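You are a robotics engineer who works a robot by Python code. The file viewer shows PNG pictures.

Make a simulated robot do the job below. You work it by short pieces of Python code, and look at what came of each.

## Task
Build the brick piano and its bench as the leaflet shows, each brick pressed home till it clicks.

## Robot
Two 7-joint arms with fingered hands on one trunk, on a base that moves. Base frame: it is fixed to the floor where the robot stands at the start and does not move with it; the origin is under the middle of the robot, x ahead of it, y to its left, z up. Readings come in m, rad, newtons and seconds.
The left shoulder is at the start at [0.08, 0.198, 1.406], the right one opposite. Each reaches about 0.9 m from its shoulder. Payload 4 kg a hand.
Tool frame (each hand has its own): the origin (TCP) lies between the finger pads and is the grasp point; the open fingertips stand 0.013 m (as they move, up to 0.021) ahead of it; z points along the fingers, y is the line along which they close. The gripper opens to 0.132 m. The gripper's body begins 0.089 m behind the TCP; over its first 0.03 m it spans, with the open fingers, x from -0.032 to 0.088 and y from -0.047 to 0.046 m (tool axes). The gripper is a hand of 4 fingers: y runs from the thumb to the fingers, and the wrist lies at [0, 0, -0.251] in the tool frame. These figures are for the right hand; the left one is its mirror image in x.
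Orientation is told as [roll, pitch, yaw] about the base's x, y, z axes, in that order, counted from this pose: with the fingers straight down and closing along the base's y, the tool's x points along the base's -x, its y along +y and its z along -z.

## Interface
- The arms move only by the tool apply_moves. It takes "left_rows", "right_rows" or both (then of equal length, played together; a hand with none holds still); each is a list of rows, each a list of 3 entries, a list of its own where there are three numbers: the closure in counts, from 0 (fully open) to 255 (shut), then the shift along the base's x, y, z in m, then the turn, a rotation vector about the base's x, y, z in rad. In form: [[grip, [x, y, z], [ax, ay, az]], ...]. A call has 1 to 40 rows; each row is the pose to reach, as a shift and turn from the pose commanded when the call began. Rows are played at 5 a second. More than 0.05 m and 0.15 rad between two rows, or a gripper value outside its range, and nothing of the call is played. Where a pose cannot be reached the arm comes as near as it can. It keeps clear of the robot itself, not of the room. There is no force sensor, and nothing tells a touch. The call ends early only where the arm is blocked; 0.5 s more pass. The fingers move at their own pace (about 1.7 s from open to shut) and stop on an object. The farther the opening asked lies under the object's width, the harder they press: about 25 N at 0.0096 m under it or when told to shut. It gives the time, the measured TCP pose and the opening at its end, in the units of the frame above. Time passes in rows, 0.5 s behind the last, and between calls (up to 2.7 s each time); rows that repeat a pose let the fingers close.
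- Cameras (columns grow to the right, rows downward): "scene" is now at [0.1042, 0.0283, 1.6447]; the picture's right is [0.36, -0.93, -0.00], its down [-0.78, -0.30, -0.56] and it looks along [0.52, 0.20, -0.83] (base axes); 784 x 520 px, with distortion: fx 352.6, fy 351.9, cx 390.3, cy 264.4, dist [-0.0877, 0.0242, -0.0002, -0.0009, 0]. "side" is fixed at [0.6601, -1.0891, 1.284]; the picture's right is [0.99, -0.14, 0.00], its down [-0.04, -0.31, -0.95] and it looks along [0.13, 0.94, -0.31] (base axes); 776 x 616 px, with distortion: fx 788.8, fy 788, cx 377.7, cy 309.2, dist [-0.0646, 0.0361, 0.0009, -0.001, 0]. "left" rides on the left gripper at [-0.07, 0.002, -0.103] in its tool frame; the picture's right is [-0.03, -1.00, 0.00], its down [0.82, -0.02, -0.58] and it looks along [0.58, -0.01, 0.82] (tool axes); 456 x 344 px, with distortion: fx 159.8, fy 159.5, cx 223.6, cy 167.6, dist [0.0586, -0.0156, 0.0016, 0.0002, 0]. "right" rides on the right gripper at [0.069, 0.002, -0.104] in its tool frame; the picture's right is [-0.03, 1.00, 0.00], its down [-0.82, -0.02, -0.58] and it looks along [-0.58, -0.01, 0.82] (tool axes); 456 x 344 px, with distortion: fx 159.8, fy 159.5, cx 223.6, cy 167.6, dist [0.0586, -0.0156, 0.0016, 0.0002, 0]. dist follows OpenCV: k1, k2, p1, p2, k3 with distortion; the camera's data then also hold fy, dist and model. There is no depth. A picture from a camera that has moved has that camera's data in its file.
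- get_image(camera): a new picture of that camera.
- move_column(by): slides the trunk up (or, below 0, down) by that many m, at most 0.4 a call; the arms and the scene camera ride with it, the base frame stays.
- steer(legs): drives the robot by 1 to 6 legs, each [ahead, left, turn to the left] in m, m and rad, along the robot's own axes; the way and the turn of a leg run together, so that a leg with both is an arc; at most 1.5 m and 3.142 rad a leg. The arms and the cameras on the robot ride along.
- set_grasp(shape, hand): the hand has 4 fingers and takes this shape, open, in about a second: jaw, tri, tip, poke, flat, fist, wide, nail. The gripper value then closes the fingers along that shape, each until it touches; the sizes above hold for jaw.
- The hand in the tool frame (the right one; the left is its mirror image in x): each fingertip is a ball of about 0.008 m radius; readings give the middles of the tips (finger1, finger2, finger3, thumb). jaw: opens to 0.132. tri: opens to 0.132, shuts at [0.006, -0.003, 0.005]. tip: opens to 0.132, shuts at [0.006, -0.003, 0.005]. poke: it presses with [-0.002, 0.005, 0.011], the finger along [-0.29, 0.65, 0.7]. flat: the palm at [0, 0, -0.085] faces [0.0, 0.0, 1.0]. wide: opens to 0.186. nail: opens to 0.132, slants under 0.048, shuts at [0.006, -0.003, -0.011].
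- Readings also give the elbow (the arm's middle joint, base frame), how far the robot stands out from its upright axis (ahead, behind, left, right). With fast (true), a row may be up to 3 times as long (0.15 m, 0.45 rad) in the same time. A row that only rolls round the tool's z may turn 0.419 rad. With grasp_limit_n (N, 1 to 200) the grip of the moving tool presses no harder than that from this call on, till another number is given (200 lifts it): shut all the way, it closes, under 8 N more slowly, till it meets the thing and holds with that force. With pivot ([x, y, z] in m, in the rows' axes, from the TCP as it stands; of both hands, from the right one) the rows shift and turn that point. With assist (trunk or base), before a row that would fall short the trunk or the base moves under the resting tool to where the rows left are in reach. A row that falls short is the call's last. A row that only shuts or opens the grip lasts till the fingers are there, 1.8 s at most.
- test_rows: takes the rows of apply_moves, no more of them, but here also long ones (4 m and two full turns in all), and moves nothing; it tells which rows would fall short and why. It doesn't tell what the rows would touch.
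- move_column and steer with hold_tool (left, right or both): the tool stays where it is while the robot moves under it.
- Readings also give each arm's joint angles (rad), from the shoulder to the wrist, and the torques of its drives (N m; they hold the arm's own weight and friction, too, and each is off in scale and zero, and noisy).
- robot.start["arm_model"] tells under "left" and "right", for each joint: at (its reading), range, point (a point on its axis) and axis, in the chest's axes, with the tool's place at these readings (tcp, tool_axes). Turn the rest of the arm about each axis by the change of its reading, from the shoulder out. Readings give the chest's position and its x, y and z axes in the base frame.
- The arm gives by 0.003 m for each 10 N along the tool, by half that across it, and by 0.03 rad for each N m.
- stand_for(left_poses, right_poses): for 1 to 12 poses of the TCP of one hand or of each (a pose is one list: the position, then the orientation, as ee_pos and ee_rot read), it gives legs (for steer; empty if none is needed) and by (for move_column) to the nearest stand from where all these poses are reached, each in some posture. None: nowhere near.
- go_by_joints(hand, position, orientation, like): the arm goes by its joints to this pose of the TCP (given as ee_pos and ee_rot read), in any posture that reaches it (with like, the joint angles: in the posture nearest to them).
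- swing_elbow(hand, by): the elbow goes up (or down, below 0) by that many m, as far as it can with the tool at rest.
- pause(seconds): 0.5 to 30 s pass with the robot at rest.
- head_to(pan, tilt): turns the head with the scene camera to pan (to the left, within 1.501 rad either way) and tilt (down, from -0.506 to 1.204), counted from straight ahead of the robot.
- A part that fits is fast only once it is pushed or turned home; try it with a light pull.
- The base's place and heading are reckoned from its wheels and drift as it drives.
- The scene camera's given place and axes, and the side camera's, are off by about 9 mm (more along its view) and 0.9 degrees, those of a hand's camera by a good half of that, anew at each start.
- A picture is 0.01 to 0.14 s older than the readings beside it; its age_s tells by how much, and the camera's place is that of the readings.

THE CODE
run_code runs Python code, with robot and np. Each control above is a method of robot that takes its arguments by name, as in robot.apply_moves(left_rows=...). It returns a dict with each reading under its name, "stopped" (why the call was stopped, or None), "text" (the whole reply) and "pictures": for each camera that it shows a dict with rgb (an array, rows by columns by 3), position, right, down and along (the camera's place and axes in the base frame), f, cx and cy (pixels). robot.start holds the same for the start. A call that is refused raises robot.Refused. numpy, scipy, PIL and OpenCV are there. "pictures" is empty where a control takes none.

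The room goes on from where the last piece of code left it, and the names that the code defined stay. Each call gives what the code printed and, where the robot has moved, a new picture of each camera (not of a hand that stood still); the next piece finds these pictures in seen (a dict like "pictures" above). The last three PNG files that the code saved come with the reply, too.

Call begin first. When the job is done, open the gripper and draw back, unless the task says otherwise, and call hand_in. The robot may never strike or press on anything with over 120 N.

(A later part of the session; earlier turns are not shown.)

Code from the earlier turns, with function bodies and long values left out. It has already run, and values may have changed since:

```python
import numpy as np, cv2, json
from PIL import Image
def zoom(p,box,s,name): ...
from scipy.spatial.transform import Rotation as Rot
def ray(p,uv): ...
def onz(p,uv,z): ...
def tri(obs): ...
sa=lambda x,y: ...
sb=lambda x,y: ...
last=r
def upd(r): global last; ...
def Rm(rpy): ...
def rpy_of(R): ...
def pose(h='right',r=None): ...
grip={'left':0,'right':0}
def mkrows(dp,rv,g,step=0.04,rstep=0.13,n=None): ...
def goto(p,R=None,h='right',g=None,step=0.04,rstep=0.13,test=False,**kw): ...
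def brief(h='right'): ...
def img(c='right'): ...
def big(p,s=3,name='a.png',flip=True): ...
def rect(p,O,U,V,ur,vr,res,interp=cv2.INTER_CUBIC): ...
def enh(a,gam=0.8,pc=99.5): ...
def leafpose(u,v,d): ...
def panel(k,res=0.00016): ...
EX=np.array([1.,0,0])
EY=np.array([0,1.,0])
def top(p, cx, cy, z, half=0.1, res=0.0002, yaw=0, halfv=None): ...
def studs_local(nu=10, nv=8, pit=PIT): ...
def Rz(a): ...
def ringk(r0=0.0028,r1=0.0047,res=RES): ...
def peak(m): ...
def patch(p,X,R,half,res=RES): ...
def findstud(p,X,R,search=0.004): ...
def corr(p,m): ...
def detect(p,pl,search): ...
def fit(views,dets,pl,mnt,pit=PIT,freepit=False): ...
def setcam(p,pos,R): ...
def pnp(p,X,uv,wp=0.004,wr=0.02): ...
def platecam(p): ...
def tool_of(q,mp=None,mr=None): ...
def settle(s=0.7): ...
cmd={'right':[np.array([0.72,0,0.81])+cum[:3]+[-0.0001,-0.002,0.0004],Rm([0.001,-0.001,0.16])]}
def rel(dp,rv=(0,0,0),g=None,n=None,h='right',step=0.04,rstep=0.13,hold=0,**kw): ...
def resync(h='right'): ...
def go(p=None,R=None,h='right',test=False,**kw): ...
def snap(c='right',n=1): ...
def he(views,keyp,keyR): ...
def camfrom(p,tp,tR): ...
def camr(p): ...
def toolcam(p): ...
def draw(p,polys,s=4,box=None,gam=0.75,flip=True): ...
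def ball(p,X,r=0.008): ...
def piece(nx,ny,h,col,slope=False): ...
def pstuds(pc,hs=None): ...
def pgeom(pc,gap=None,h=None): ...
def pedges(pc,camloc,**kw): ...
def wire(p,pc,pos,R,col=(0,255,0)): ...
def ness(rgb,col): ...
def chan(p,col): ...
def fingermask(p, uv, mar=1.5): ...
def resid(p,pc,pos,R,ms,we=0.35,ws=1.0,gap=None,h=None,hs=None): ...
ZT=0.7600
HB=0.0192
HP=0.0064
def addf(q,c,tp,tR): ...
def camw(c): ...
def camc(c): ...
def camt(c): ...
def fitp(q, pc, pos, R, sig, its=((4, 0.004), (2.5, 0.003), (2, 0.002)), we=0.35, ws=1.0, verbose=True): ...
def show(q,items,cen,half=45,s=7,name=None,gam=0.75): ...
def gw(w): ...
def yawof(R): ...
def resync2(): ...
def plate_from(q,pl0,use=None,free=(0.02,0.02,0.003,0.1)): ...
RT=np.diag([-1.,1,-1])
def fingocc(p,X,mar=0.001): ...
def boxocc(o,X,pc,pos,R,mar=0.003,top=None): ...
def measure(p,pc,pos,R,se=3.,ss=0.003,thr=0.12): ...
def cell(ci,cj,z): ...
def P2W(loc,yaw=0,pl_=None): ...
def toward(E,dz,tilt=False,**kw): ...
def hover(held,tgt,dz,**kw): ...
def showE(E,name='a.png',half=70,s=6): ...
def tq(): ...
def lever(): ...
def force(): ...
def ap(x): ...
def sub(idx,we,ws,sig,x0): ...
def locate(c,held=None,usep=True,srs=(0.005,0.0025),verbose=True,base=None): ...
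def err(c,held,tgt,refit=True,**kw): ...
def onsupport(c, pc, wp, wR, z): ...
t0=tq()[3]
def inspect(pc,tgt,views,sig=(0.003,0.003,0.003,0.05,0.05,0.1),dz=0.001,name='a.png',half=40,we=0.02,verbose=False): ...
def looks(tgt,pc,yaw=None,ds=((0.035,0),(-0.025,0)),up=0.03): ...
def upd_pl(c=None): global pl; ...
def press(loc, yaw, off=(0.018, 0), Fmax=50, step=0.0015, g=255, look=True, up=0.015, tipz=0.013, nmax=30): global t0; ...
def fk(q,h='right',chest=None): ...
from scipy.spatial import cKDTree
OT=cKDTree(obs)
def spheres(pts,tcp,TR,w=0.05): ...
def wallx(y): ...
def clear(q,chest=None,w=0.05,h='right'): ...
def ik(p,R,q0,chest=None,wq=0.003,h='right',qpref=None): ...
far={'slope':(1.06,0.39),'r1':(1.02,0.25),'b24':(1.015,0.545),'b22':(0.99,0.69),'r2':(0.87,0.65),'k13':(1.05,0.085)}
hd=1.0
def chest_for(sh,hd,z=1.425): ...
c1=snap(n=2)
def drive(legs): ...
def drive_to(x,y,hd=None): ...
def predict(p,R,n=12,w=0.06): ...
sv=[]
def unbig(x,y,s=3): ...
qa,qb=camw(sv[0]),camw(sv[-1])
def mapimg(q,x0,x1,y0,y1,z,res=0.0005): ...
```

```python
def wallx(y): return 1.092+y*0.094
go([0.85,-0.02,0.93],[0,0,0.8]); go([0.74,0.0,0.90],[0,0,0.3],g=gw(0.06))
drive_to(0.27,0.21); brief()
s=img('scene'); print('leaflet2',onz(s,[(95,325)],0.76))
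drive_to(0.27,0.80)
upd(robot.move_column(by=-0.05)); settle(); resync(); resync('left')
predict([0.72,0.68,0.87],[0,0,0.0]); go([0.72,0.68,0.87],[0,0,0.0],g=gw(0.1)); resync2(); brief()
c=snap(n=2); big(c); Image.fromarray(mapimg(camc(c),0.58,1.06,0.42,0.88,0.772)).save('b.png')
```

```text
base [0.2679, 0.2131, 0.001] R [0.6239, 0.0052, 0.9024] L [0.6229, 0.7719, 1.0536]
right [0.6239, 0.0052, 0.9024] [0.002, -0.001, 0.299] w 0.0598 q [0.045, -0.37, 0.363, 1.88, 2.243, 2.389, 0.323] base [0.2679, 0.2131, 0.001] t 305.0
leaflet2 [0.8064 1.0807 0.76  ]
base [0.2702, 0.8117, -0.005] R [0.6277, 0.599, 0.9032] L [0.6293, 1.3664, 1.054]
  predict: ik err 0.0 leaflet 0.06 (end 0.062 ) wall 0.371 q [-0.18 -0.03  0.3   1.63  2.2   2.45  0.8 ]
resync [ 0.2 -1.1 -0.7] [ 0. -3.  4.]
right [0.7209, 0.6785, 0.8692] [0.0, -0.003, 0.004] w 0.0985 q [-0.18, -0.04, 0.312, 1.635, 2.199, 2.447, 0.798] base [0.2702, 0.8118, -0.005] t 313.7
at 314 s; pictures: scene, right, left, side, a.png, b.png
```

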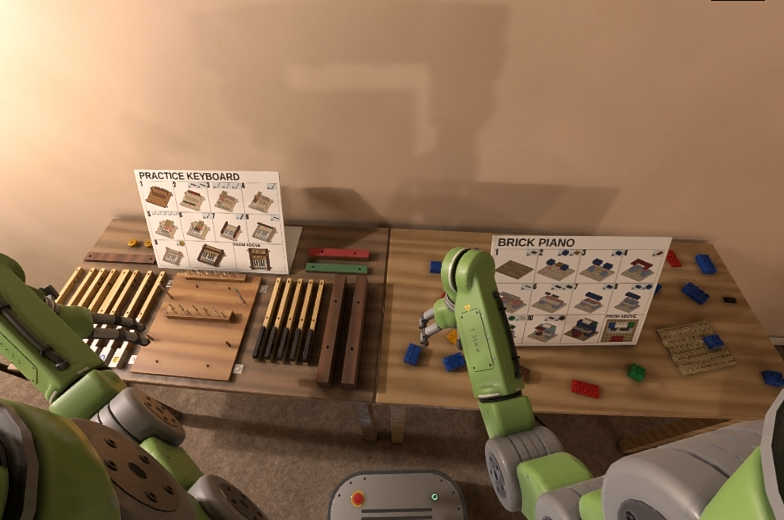

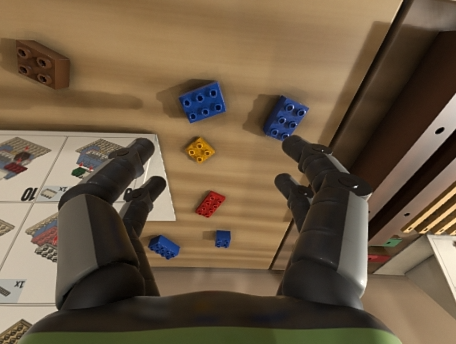

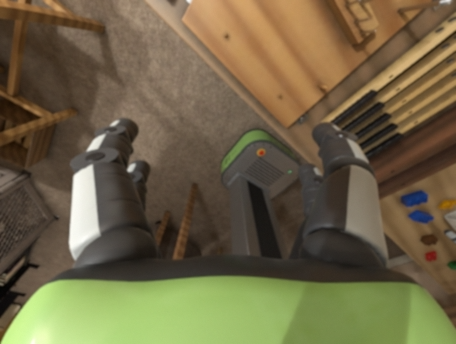

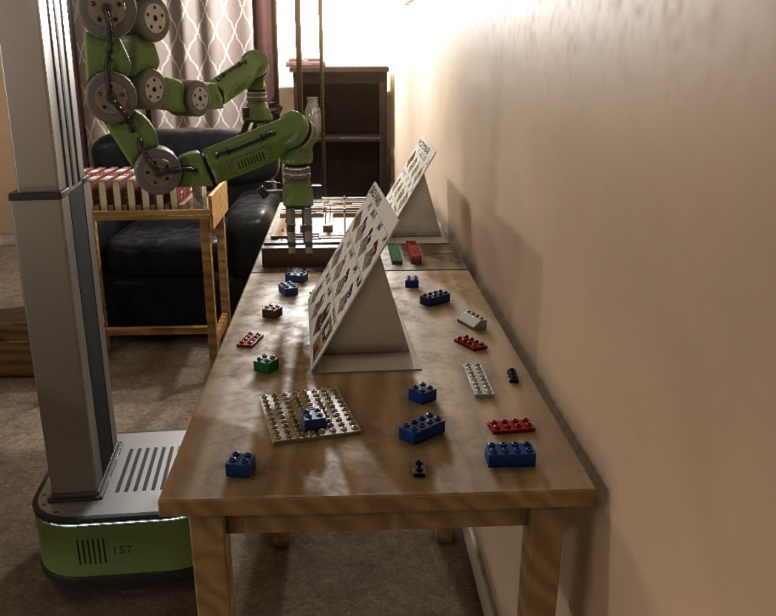

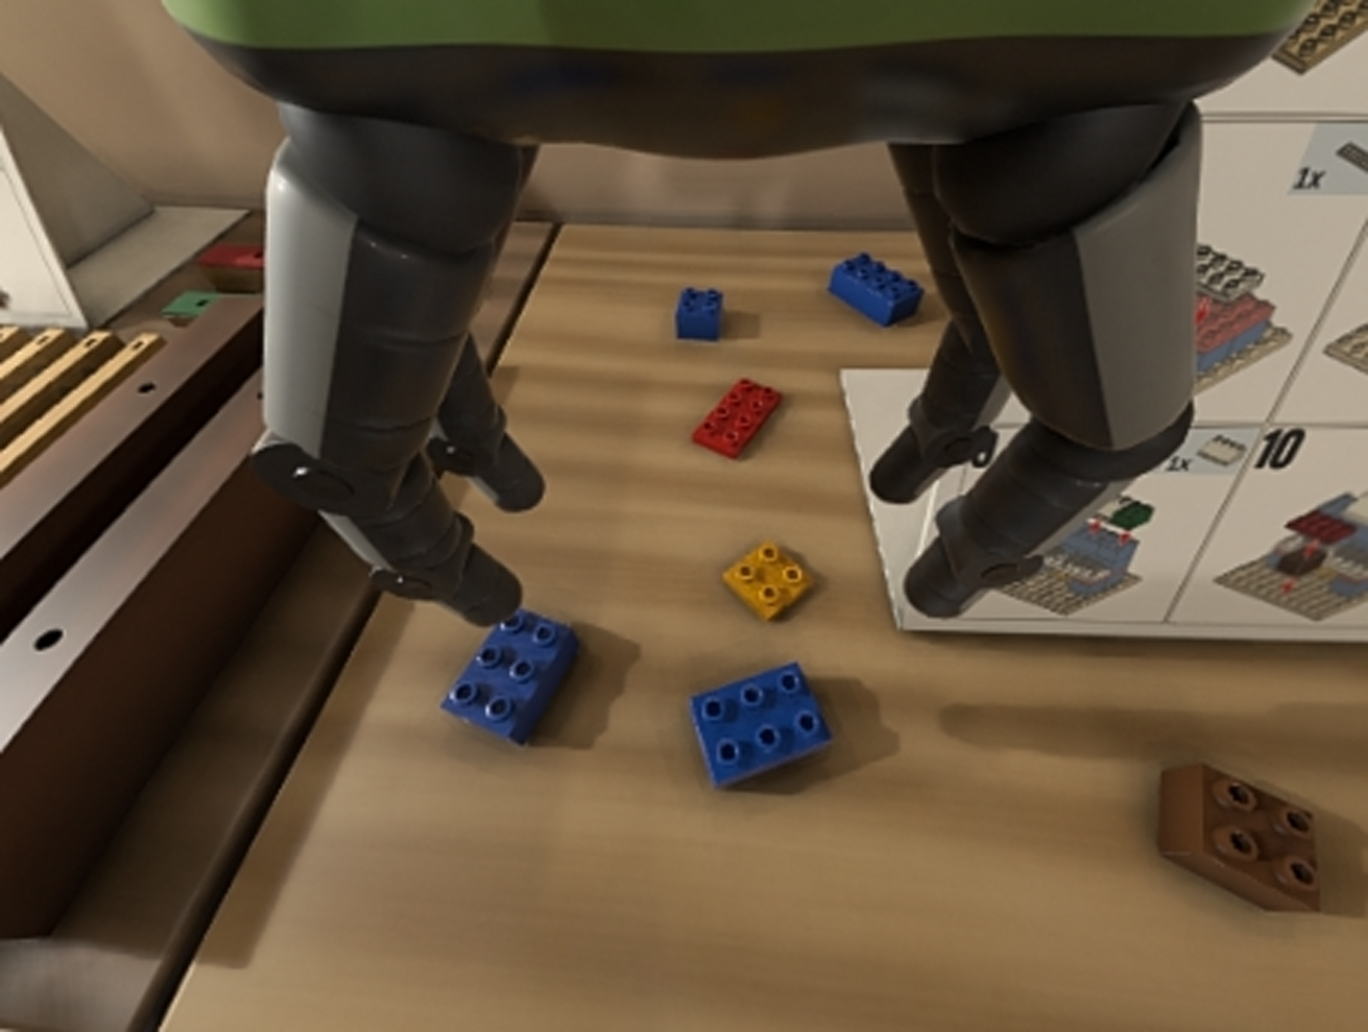

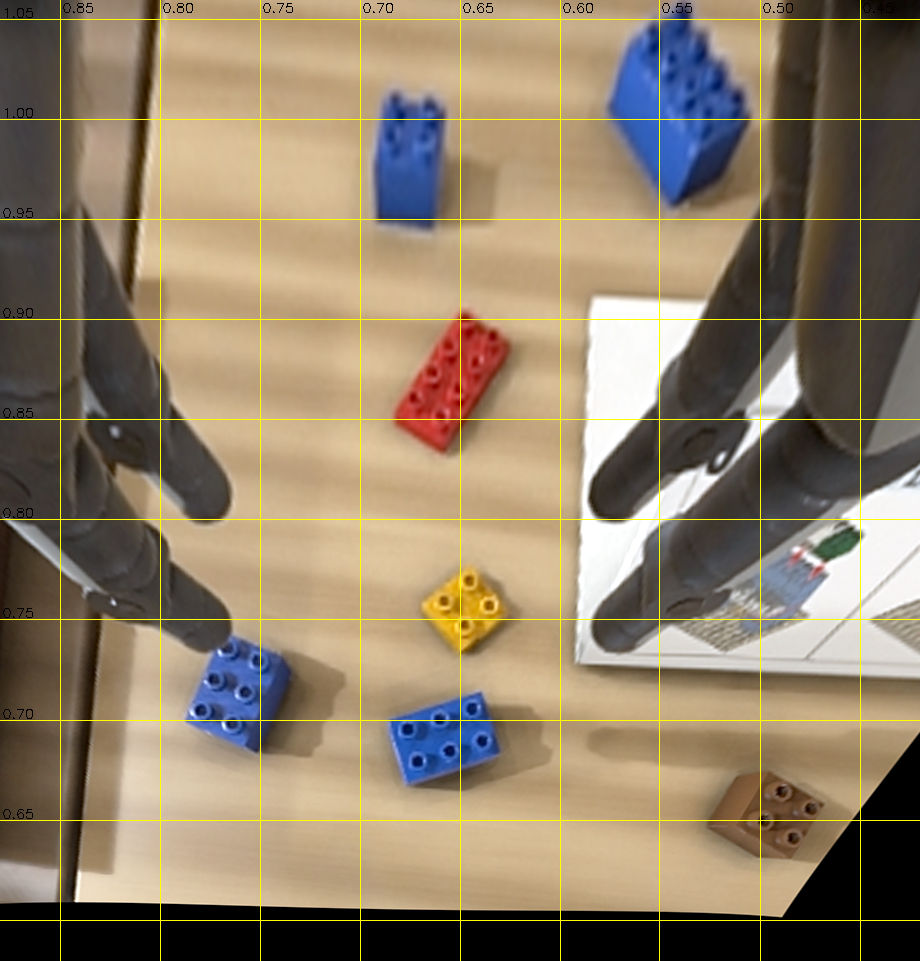

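```python
def setleaf(ya,yb):
    global OT
    LA=np.array([0.723,ya,0.76]);LB=np.array([0.729,yb,0.76]); obs=[]
    for s in np.linspace(0,1,87):
        a=LA*(1-s)+LB*s
        for t in np.linspace(0,1,61): obs.append(a+t*np.array([0.146,0,0.266]))
        obs.append(a+[0.151,0,0.263])
        if 0.17<s<0.83:
            for t in np.linspace(0,1,22): obs.append((a+[0.125,0,0.21])*(1-t)+(a+[0.185,0,0])*t)
    OT=cKDTree(np.array(obs))
setleaf(0.157,0.592)
Y22=piece(2,2,HP,'yellow'); B23=piece(3,2,HB,'blue'); B24=piece(4,2,HB,'blue'); R24=piece(4,2,HP,'red'); W28=piece(8,2,HP,'white')
K12=piece(2,1,HP,'black'); K13=piece(3,1,HP,'black'); G22=piece(2,2,HB,'green'); N22=piece(2,2,HB,'brown'); SLP=piece(4,2,HB,'white',True)
def find(c,pc,xy,yaw,base=camc,z=ZT,name=None,sig=None):
    q=base(c); bp,bR=fitp(q,pc,[xy[0],xy[1],z],Rz(yaw),sig or [0.01,0.01,1e-5,1e-5,1e-5,0.2],its=((4,0.005),(2.5,0.003),(2,0.002)),we=0.05)
    print('  found',bp,round(yawof(bR),4))
    if name: show(q,[(pc,bp,bR)],bp,50,7,name)
    return bp,bR
bp,bR=find(c,Y22,(0.757,0.648),0.70,name='a.png')
yw=yawof(bR)
for yaw,ox in [(yw,0.018),(yw,-0.018),(yw-np.pi/2,0.018),(yw-np.pi/2,-0.018),(yw-np.pi,0.018),(yw+np.pi/4,0),(yw-3*np.pi/4,0)]:
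    Rt=Rm([0,0,yaw]); print(round(yaw,2),ox,end=''); predict(bp-Rt@[ox,0,0.0137],Rt,w=0.045)
```

```text
fit d [  1.1  -2.6   0.    0.    0.  -15.6] n 48 4 rms 0.035
  found [0.7595 0.6467 0.76  ] 0.6844
0.68 0.018  predict: ik err 0.0 leaflet 0.009 (end 0.01 ) wall 0.323 q [-0.11  0.21  0.1   1.26  2.53  1.91  0.38]
0.68 -0.018  predict: ik err 0.0 leaflet -0.01 (end -0.01 ) wall 0.349 q [-0.06  0.09  0.13  1.37  2.51  1.95  0.31]
-0.89 0.018  predict: ik err 0.0 leaflet -0.012 (end -0.012 ) wall 0.323 q [-0.05  0.23  0.02  1.33  2.52  1.93  1.88]
-0.89 -0.018  predict: ik err 0.0 leaflet 0.021 (end 0.021 ) wall 0.348 q [-0.12  0.16  0.04  1.41  2.5   1.96  1.94]
-2.46 0.018  predict: ik err 0.0605 leaflet -0.012 (end -0.011 ) wall 0.331 q [ 0.05  0.33 -0.21  1.56  2.41  2.26  2.98]
1.47 0  predict: ik err 0.0 leaflet 0.012 (end 0.012 ) wall 0.335 q [-0.09  0.12  0.17  1.29  2.52  1.92 -0.44]
-1.67 0  predict: ik err 0.0 leaflet 0.012 (end 0.012 ) wall 0.335 q [-0.09  0.21 -0.    1.39  2.51  1.95  2.69]
at 314 s; pictures: a.png
```

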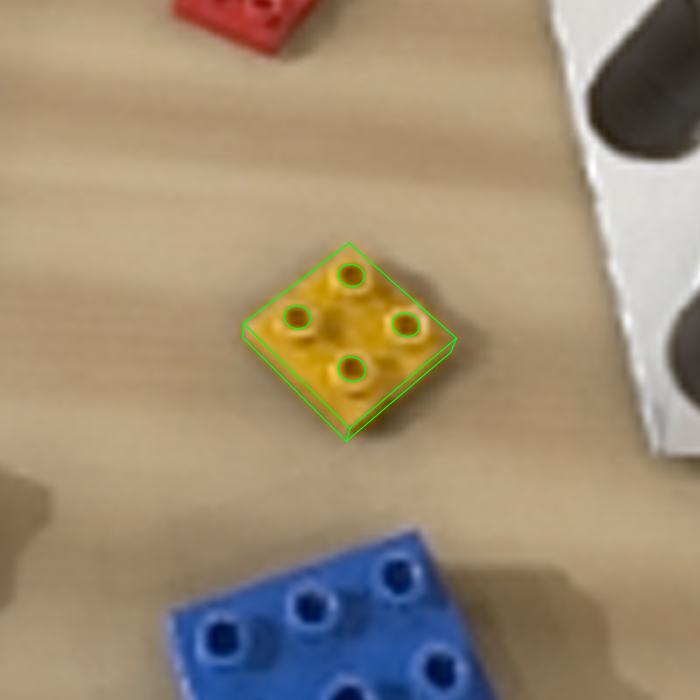

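```python
qt=toolcam(c)
def onx(p,uv,x):
    d=ray(p,uv);o=p['position'];return (o+d*((x-o[0])/d[:,0])[:,None]).squeeze()
cr=lambda x,y:(330-x/3,300-y/3)
print('w=.034 mid joint',onx(qt,cr(35,375),0.029),'distal joint',onx(qt,cr(160,460),0.027),'outer',onx(qt,cr(0,400),0.02))
print('w=.0985 mid',onx(qt,unbig(305,478),0.029),'distal',onx(qt,unbig(400,582),0.027),'outer',onx(qt,unbig(262,440),0.02),onx(qt,unbig(265,180),0.02),onx(qt,unbig(250,460),0.029))
print('w=0 mid',onx(qt,unbig(500,517),0.029),'distal',onx(qt,unbig(612,595),0.027),'outer',onx(qt,unbig(447,500),0.029),onx(qt,unbig(328,225),0.02))
print('w=.132 mid',onx(qt,unbig(332,487),0.029),'distal',onx(qt,unbig(372,583),0.027),'outer',onx(qt,unbig(272,465),0.029),onx(qt,unbig(272,190),0.02))
print('nail .043 distal',onx(qt,cr(95,1040-600),0.027))
```

```text
w=.034 mid joint [ 0.029   0.0478 -0.0478] distal joint [ 0.027   0.0384 -0.0145] outer [ 0.02    0.0666 -0.0284]
w=.0985 mid [ 0.029   0.059  -0.0544] distal [ 0.027   0.0642 -0.0197] outer [ 0.02    0.07   -0.0531] [ 0.02    0.0445 -0.0872] [ 0.029   0.0636 -0.0582]
w=0 mid [ 0.029   0.0355 -0.0442] distal [ 0.027   0.0225 -0.0112] outer [ 0.029   0.0419 -0.0489] [ 0.02    0.0411 -0.0833]
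w=.132 mid [ 0.029   0.0566 -0.0524] distal [ 0.027   0.0698 -0.0196] outer [ 0.029   0.0615 -0.0572] [ 0.02    0.0444 -0.0864]
nail .043 distal [ 0.027   0.0485 -0.0238]
at 314 s; pictures: none, as the robot has not moved
```

```python
def spheres(pts,tcp,TR,w=0.05):
    S=[];rad=[0.065,0.07,0.068,0.065,0.047,0.047,0.04]
    for i in range(6):
        for t in np.linspace(0,1,9): S.append(np.r_[pts[i]*(1-t)+pts[i+1]*t,rad[i]*(1-t)+rad[i+1]*t])
    for z,r in ((-0.16,0.04),(-0.135,0.045),(-0.11,0.05)): S.append(np.r_[tcp+TR@[0,0,z],r])
    S.append(np.r_[tcp+TR@[0.075,0,-0.115],0.025]); S.append(np.r_[tcp+TR@[-0.035,0,-0.125],0.022])
    ym=np.interp(w,[0,0.034,0.0985,0.132],[0.0355,0.048,0.059,0.058]); yd=np.interp(w,[0,0.034,0.0985,0.132],[0.0225,0.0384,0.064,0.07])
    for sx in(-1,1):
        for sy in(-1,1):
            for z,y,r in ((-0.085,0.036,0.014),(-0.067,(ym+0.036)/2,0.014),(-0.05,ym,0.014),(-0.033,(ym+yd)/2,0.012),(-0.016,yd,0.011),(0.005,0.008+w/2,0.008)): S.append(np.r_[tcp+TR@[sx*0.018,sy*y,z],r])
    return np.array(S)
def touch(maxd,Fs=2.0,step=0.0007,verbose=True):
    global t0
    t0=tq()[3]; log=[]; d=0
    while d<maxd:
        rel([0,0,-step]); d+=step; F=force(); log.append(round(float(F),1))
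        if F>Fs: break
    if verbose: print('  touch',log)
    return F>Fs,F
def approach(pc,xy,yaw,dyaw,ox,hz,wopen,up=0.04,oy=0,zs=ZT):
    # tool yaw = piece yaw + dyaw; piece centre at tool (ox,oy,hz)
    Rt=Rm([0,0,yaw+dyaw]); o=np.array([ox,oy,hz]); p=np.array([xy[0],xy[1],zs])-Rt@o
    g=gw(wopen); go(p+[0,0,up],Rt,g=g,hold=(5 if abs(grip['right']-g)>20 else 0)); resync2()
    bp,bR=find(snap(n=2),pc,xy,yaw,z=zs); Rt=Rm([0,0,yawof(bR)+dyaw])
    go(bp-Rt@o+[0,0,0.005],Rt,step=0.012); settle(0.6)
    c=snap(n=2); bp,bR=find(c,pc,bp,yawof(bR),z=zs); Rt=Rm([0,0,yawof(bR)+dyaw])
    go(bp-Rt@o+[0,0,0.003],Rt); return bp,bR
def inhand(pc,hp,hR,sig=None,name=None,c=None):
    c=c or snap(n=2); q=camt(c); hp,hR=fitp(q,pc,hp,hR,sig or [0.004,0.004,1e-5,1e-4,1e-4,0.15],we=0.02)
    print('  inhand',np.round(hp*1000,2),np.round(Rot.from_matrix(RT@hR).as_rotvec()*1000,1),'w',c['w'],'tips',np.round(c['tips'][:,1:]*1000,1).tolist())
    if name: show(q,[(pc,hp,hR)],hp,60,6,name)
    return (pc,hp,hR)
def totool(bp,bR): tp,tR=cmd['right']; return tR.T@(bp-tp),tR.T@bR
def close(w0,w1,**kw):
    rel([0,0,0],g=gw(w0+0.003),hold=1,**kw); rel([0,0,0],g=gw(w1),hold=2); settle(0.5)
def putdown(held,xy,yaw,wopen,up=0.03):
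    pc,hp,hR=held; Rt=Rz(yaw)@hR.T; Rt=Rm([0,0,rpy_of(Rt)[2]]); p=np.array([xy[0],xy[1],ZT])-Rt@hp
    go(p+[0,0,up],Rt); go(p+[0,0,0.0025],step=0.01); settle(0.5); touch(0.006,1.2)
    rel([0,0,0],g=gw(wopen),hold=2); rel([0,0,0.04],step=0.015)
go([0.69,0.68,0.85],[0,0,-0.6],g=gw(0.05))
bp,bR=approach(B23,(0.689,0.658),-1.27,0,0,0.019,0.046)
rel([0,0,-0.003]); close(0.032,0.022); held=inhand(B23,*totool(bp,bR))
rel([0,0,0.05],step=0.015); settle(0.5); held=inhand(*held,name='a.png')
```

```text
resync [-0.1  0.9  0.3] [1.6 1.5 0. ]
  fit d [-1.3  1.3 -0.  -0.   0.   3.4] n 96 6 rms 0.041
  found [0.6898 0.6596 0.76  ] -1.2666
  fit d [ 0.1 -0.1  0.  -0.  -0.   2.8] n 108 6 rms 0.037
  found [0.6897 0.6595 0.76  ] -1.2638
  fit d [ 1.3 -0.4  0.   0.  -0.  -8.2] n 69 6 rms 0.094
  inhand [-1.26 -0.38 19.  ] [ 0.  -0.  -8.2] w 0.0285 tips [[20.9, 4.6], [20.7, 5.3], [-20.7, 4.9], [-20.9, 4.6]]
  fit d [-0.  -0.   0.   0.  -0.  -0.2] n 69 6 rms 0.097
  inhand [-1.26 -0.42 19.  ] [ 0.  -0.  -8.4] w 0.0285 tips [[20.9, 4.6], [20.7, 5.3], [-20.7, 4.9], [-20.9, 4.6]]
at 324 s; pictures: scene, right, side, a.png
```

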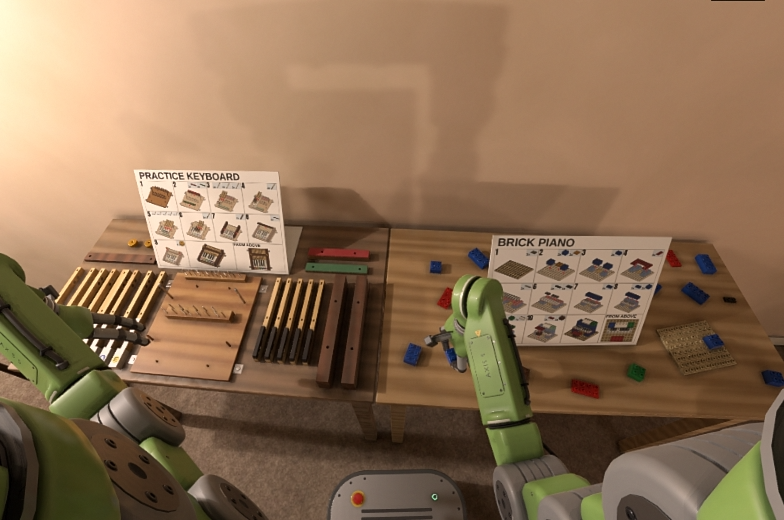

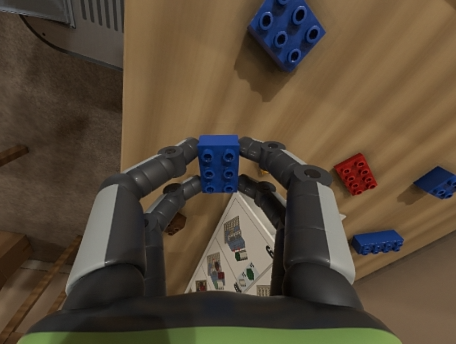

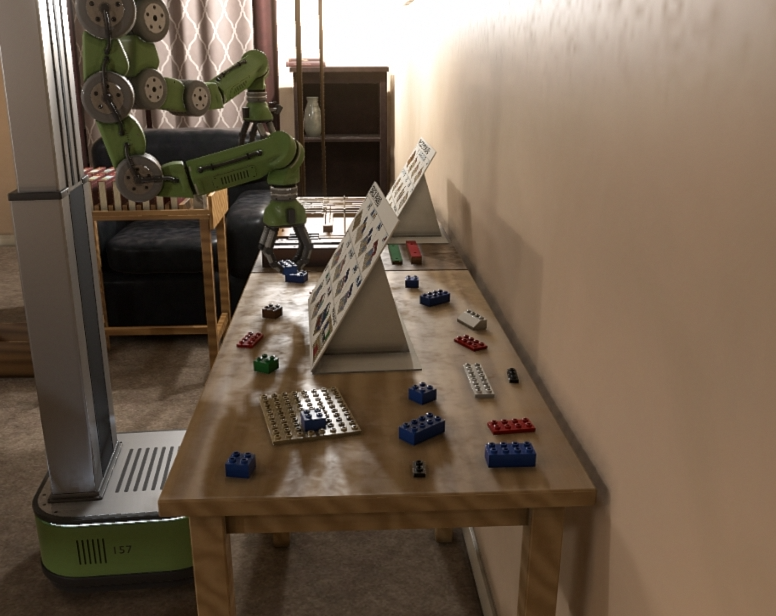

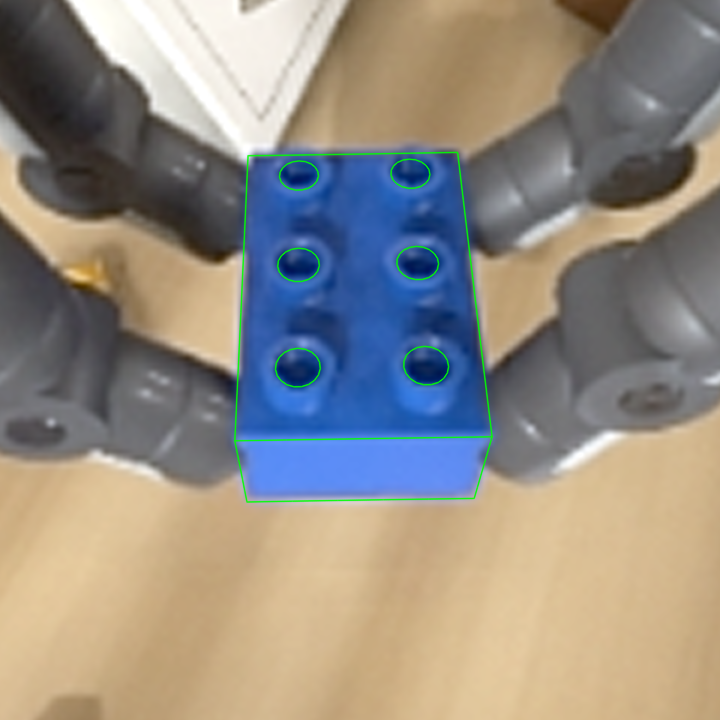

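```python
c=snap(n=2)
inhand(*held,sig=[0.004,0.004,0.004,1e-4,1e-4,0.15],c=c); inhand(*held,sig=[0.004,0.004,0.004,0.05,0.05,0.15],c=c)
go([0.64,0.62,0.835],[0,0,-1.2]); predict([0.622,0.415,0.82],[0,0,-1.4],w=0.03)
pc,hp,hR=held
go([0.622,0.415,0.83],[0,0,-1.4]); go([0.622,0.415,0.783],step=0.01); settle(0.5); touch(0.008,2); print(cmd['right'][0]); settle(); brief()
inhand(*held); rel([0,0,0.0005]); rel([0,0,0],g=gw(0.046),hold=2); settle()
inhand(B23,np.array([0,0,cmd['right'][0][2]-ZT]),hR)
rel([0,0,0.045],step=0.015); settle(); c=snap(n=2); locA=find(c,B23,(0.622,0.415),-1.4,name='a.png')
```

```text
fit d [-1.5  0.1  2.1  0.  -0.  -0.1] n 75 6 rms 0.037
  inhand [ 0.29 -0.3  16.88] [ 0.  -0.  -8.5] w 0.0285 tips [[20.9, 4.6], [20.7, 5.3], [-20.7, 4.9], [-20.9, 4.6]]
  fit d [ -0.9   0.2   1.6   3.5 -11.7   1. ] n 74 6 rms 0.033
  inhand [-0.4  -0.25 17.44] [  3.5 -11.7  -7.5] w 0.0285 tips [[20.9, 4.6], [20.7, 5.3], [-20.7, 4.9], [-20.9, 4.6]]
  predict: ik err 0.0 leaflet 0.076 (end 0.083 ) wall 0.445 q [ 0.63 -0.1   0.16  1.72  2.35  2.23  1.54]
  touch [1.3, 1.5, -0.4, -0.4, 1.4, -0.0, 0.8, 5.3]
[0.622  0.415  0.7774]
right [0.6226, 0.4146, 0.7777] [0.003, -0.002, -1.398] w 0.0284 q [0.628, -0.072, 0.096, 1.627, 2.468, 2.025, 1.662] base [0.2702, 0.8117, -0.005] t 334.2
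  fit d [ 0.2  0.1  0.  -0.  -0.   0.2] n 67 6 rms 0.087
  inhand [-1.42 -0.33 19.  ] [ 0.  -0.  -8.2] w 0.0284 tips [[20.9, 4.6], [20.5, 4.9], [-20.7, 3.4], [-20.9, 4.6]]
  fit d [ 0.8 -0.5  0.  -0.  -0.   3.4] n 111 6 rms 0.038
  inhand [-0.77 -0.51 17.9 ] [ 0. -0. -5.] w 0.0465 tips [[30.5, 5.0], [30.6, 4.9], [-31.1, 4.7], [-30.4, 5.4]]
  fit d [ 0.8 -0.9  0.  -0.  -0.  -5.3] n 93 6 rms 0.022
  found [0.6213 0.4141 0.76  ] -1.4053
at 339 s; pictures: scene, right, side, a.png
```

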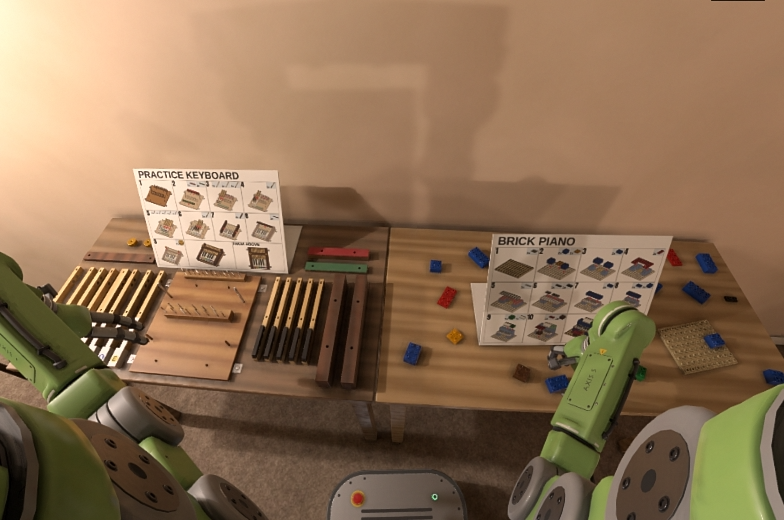

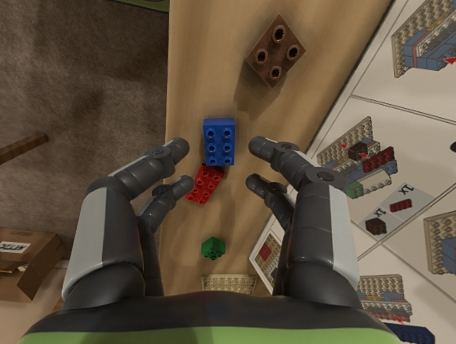

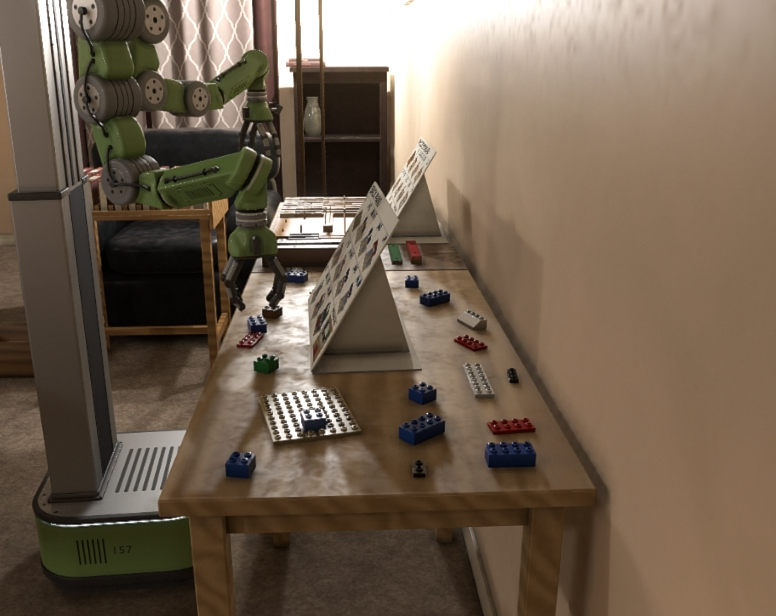

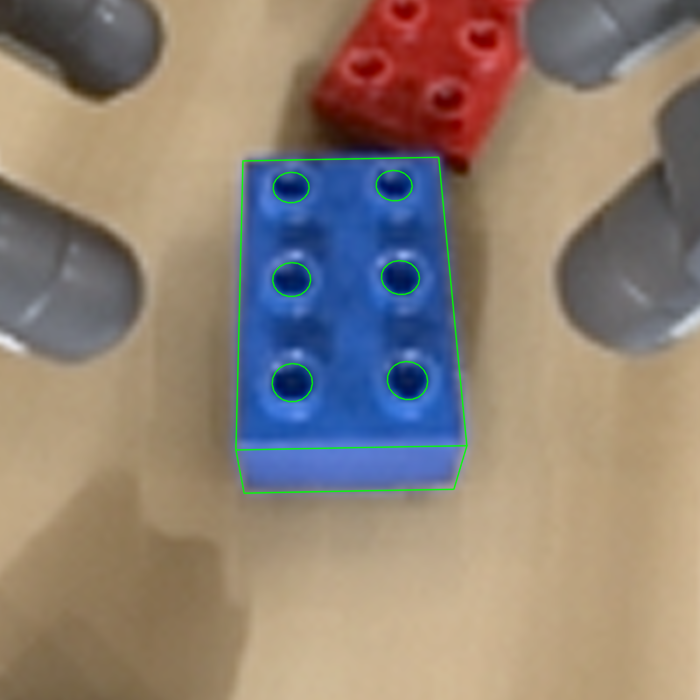

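```python
def touch(maxd,Fs=1.5,step=0.0007,verbose=True):
    global t0
    t0=tq()[3]; log=[]; d=0
    while d<maxd:
        rel([0,0,-step],hold=2); d+=step; F=force(); log.append(round(float(F),1))
        if F>Fs: break
    if verbose: print('  touch',log,'z',round(cmd['right'][0][2],4))
    return F>Fs,F
go([0.66,0.6,0.84],[0,0,-0.9]); go([0.70,0.68,0.83]); 
bp,bR=approach(Y22,(0.7595,0.6467),0.684,-np.pi/2,-0.018,0.0137,0.043,up=0.03)
print(clear(last['right_joint angles'],w=0.043))
settle(0.5); ok,F=touch(0.007)
rel([0,0,F/2200+0.0005]); settle(); 
hp,hR=totool(bp,bR); hp[2]=0.0135
h0=inhand(Y22,hp,hR)
rel([0,0,0],g=gw(0.034),hold=1); rel([0,0,0],g=gw(0.028),hold=2); settle(0.5)
h1=inhand(*h0,name='a.png'); print(force())
```

```text
resync [-1.   0.2 -0.9] [-0.3 -2.8 -1.2]
  fit d [-0.  -0.   0.  -0.   0.  -5.2] n 62 4 rms 0.031
  found [0.7595 0.6467 0.76  ] 0.6788
  fit d [-0.3  0.5 -0.  -0.  -0.   1.6] n 64 4 rms 0.056
  found [0.759  0.6469 0.76  ] 0.6804
(np.float64(0.022166732766563484), np.float64(0.34347332429497346))
  touch [-0.2, -0.2, 1.4, 1.4, 4.6] z 0.7732
  fit d [ 0.2  1.8 -0.   0.  -0.  -4. ] n 67 4 rms 0.061
  inhand [-16.24   0.21  13.5 ] [   0.     0.  1566.8] w 0.0425 tips [[29.0, 4.4], [29.0, 5.5], [-30.1, 5.0], [-29.1, 5.5]]
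  fit d [ -0.5  -0.2  -0.    0.   -0.  -17. ] n 44 4 rms 0.138
  inhand [-16.42  -0.27  13.5 ] [   0.     0.  1549.9] w 0.0286 tips [[22.6, 5.5], [22.0, 4.8], [-22.4, 5.0], [-21.4, 4.5]]
0.3891042196967475
at 354 s; pictures: scene, right, side, a.png
```

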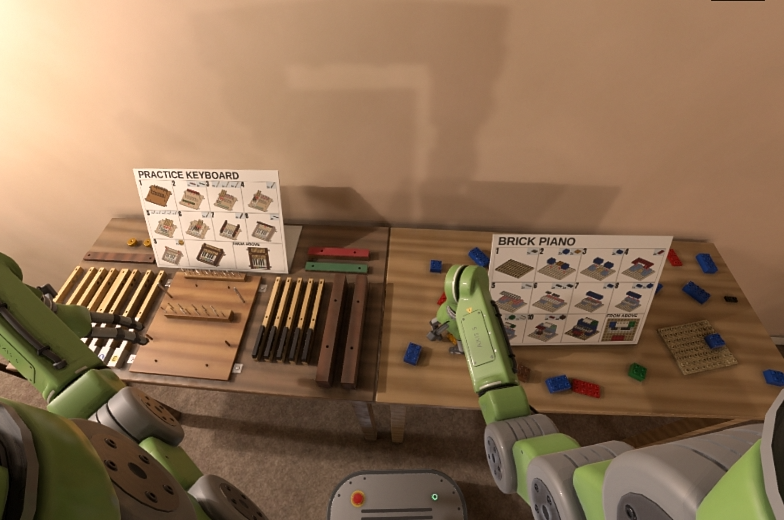

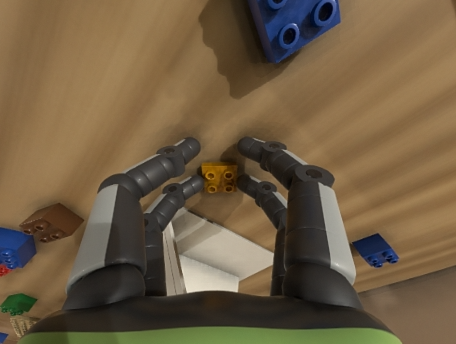

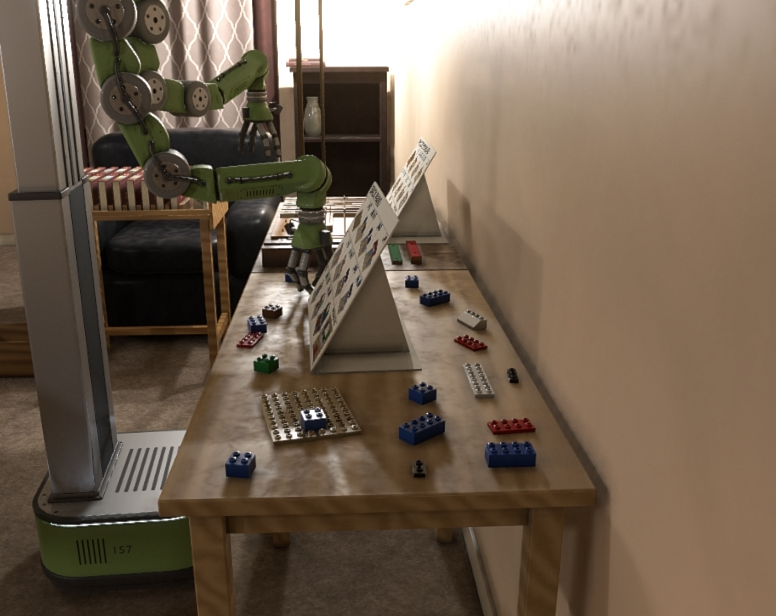

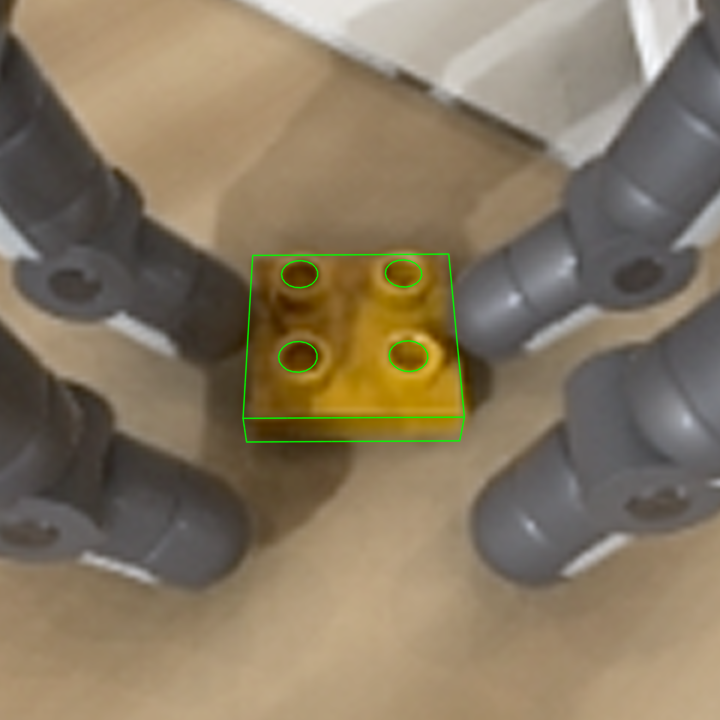

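```python
rel([0,0,0],g=gw(0.037),hold=1); settle(0.5); t0=tq()[3]
for k in range(3):
    rel([0,0,-0.0006],hold=2); print(cmd['right'][0][2],force())
hp=np.array([-0.018,0,0.0142]); h0=inhand(Y22,hp,h0[2])
rel([0,0,0],g=gw(0.030),hold=1); print(force()); rel([0,0,0],g=gw(0.023),hold=2); settle(0.5); print(force())
h1=inhand(*h0,name='a.png')
rel([0,0,0.012],step=0.004); settle(); h2=inhand(*h1,name='b.png')
```

```text
0.7751690744203578 -0.0972760549241912
0.7745690744203577 0.8721800161498817
0.7739690744203577 1.2337537485494388
  fit d [-0.9 -0.2 -0.  -0.   0.  -4.2] n 65 4 rms 0.03
  inhand [-18.19  -0.91  14.2 ] [   0.    -0.  1562.6] w 0.0364 tips [[26.8, 5.2], [26.0, 5.3], [-26.2, 5.5], [-26.4, 5.5]]
0.6489259874938234
8.752082762526928
  fit d [ -0.5   2.8  -0.    0.    0.  -24.2] n 42 3 rms 0.129
  inhand [-15.35  -1.42  14.2 ] [   0.     0.  1538.4] w 0.0223 tips [[19.2, 4.8], [19.7, 6.0], [-17.4, 5.4], [-19.2, 4.2]]
  fit d [ 0.9  6.3 -0.   0.  -0.  50.2] n 41 3 rms 0.305
  inhand [-9.06 -0.35 14.2 ] [   0.    -0.  1588.6] w 0.0223 tips [[19.2, 4.8], [19.7, 6.0], [-20.0, 5.9], [-19.2, 4.2]]
at 362 s; pictures: scene, right, side, a.png, b.png
```

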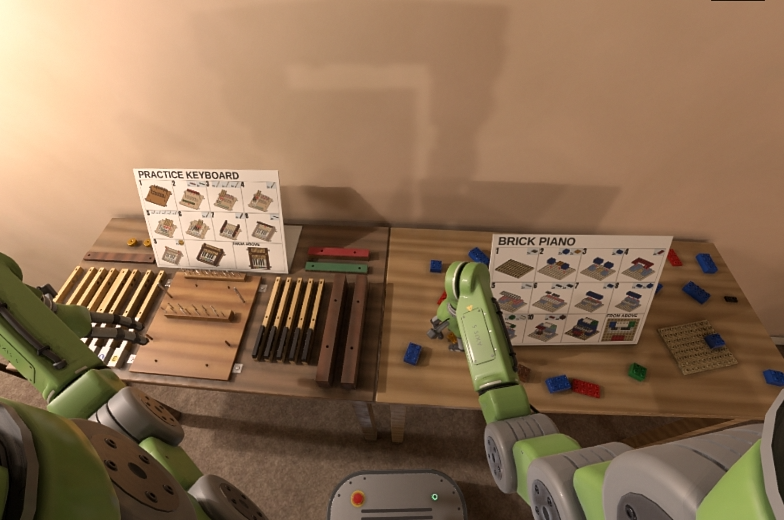

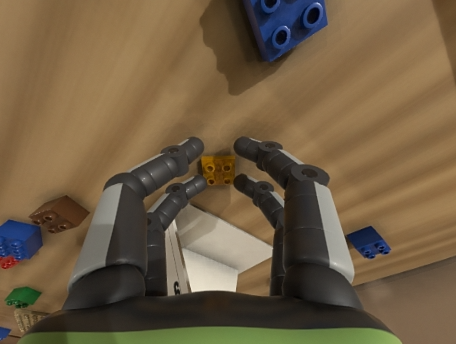

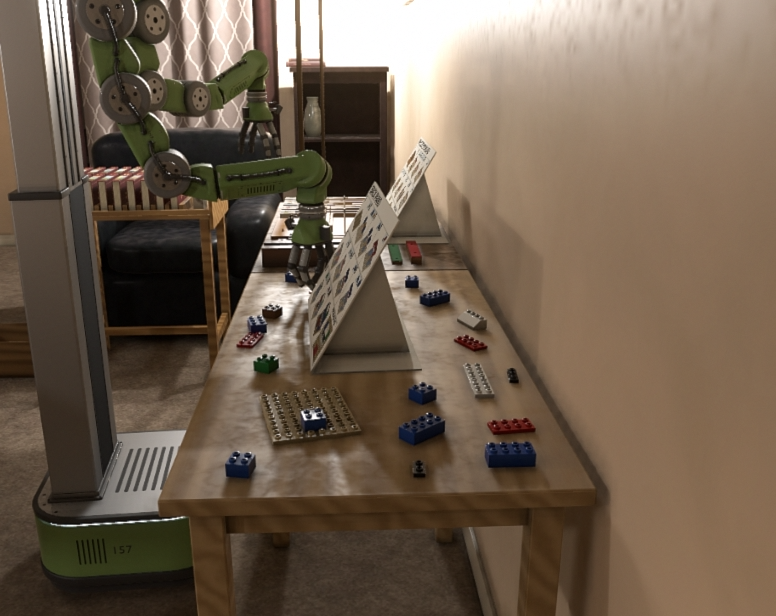

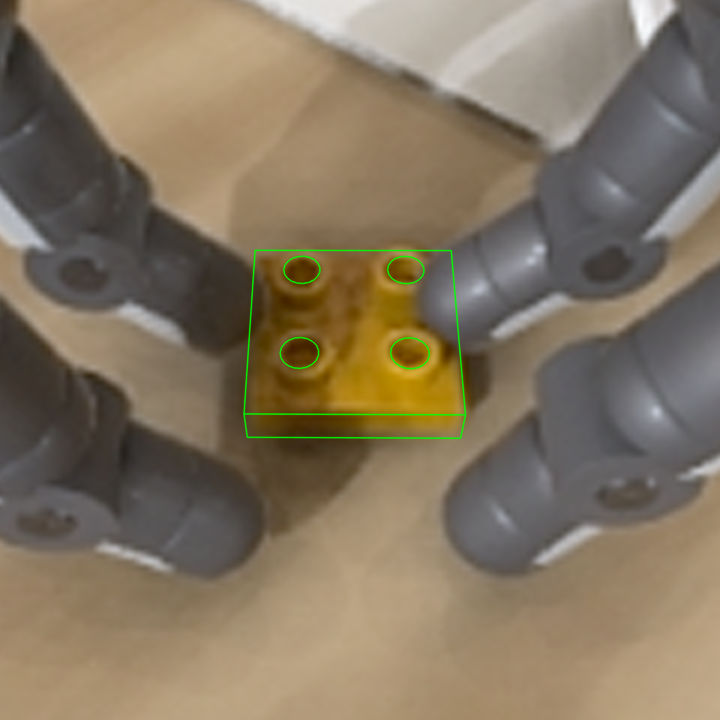

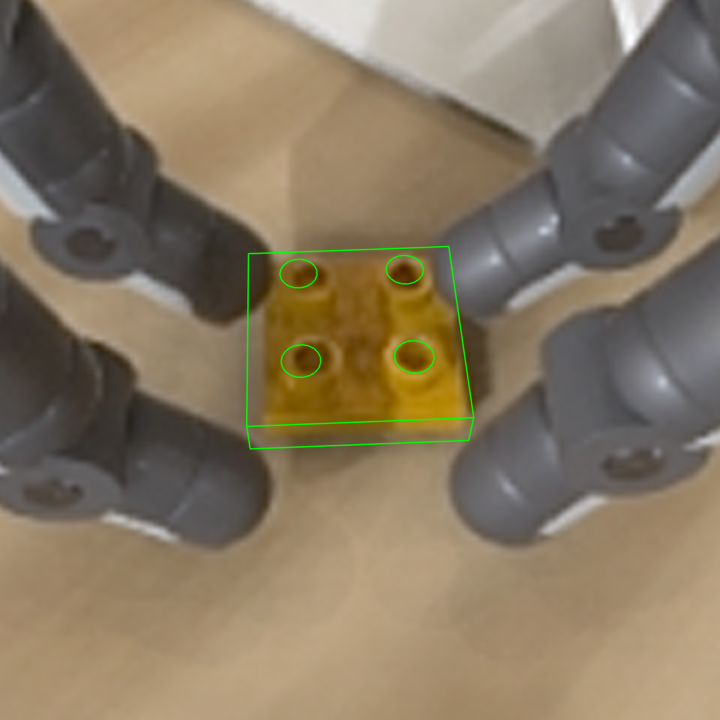

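```python
rel([0,0,0.03],step=0.015); go([0.70,0.70,0.85])
upd(robot.set_grasp(shape='nail',hand='right')); grip['right']=0
outs=[]
for w in (0.07,0.056,0.047,0.040,0.032,0.018):
    rel([0,0,0],g=gw(w),hold=1); settle(0.5); c=snap(n=3); q=toolcam(c); print(w,gw(w),c['w'],np.round(c['tips'][:,1:]*1000,1).tolist())
    outs.append(draw(q,[(ball(q,t),(0,255,0)) for t in c['tips']],5,(155,130,285,230),gam=0.6))
    if w==0.040: zoom(img('side'),(240,160,350,270),8,'b.png')
Image.fromarray(np.vstack([np.hstack(outs[:3]),np.hstack(outs[3:])])).save('a.png')
```

```text
0.07 120 0.0705 [[43.1, 4.1], [42.6, 3.7], [-42.7, 4.0], [-43.2, 3.9]]
0.056 147 0.0555 [[36.6, -6.5], [36.2, -5.8], [-35.6, -4.8], [-35.0, -6.2]]
0.047 164 0.048 [[30.9, -11.0], [31.2, -11.6], [-30.9, -10.9], [-32.4, -11.3]]
0.04 178 0.0388 [[28.4, -11.2], [27.3, -10.9], [-27.7, -11.2], [-28.8, -11.1]]
0.032 193 0.0301 [[23.8, -10.8], [24.1, -11.1], [-23.9, -11.0], [-23.9, -11.6]]
0.018 220 0.0179 [[16.6, -10.8], [16.3, -10.3], [-17.9, -11.1], [-16.9, -11.2]]
at 376 s; pictures: scene, right, side, b.png, a.png
```

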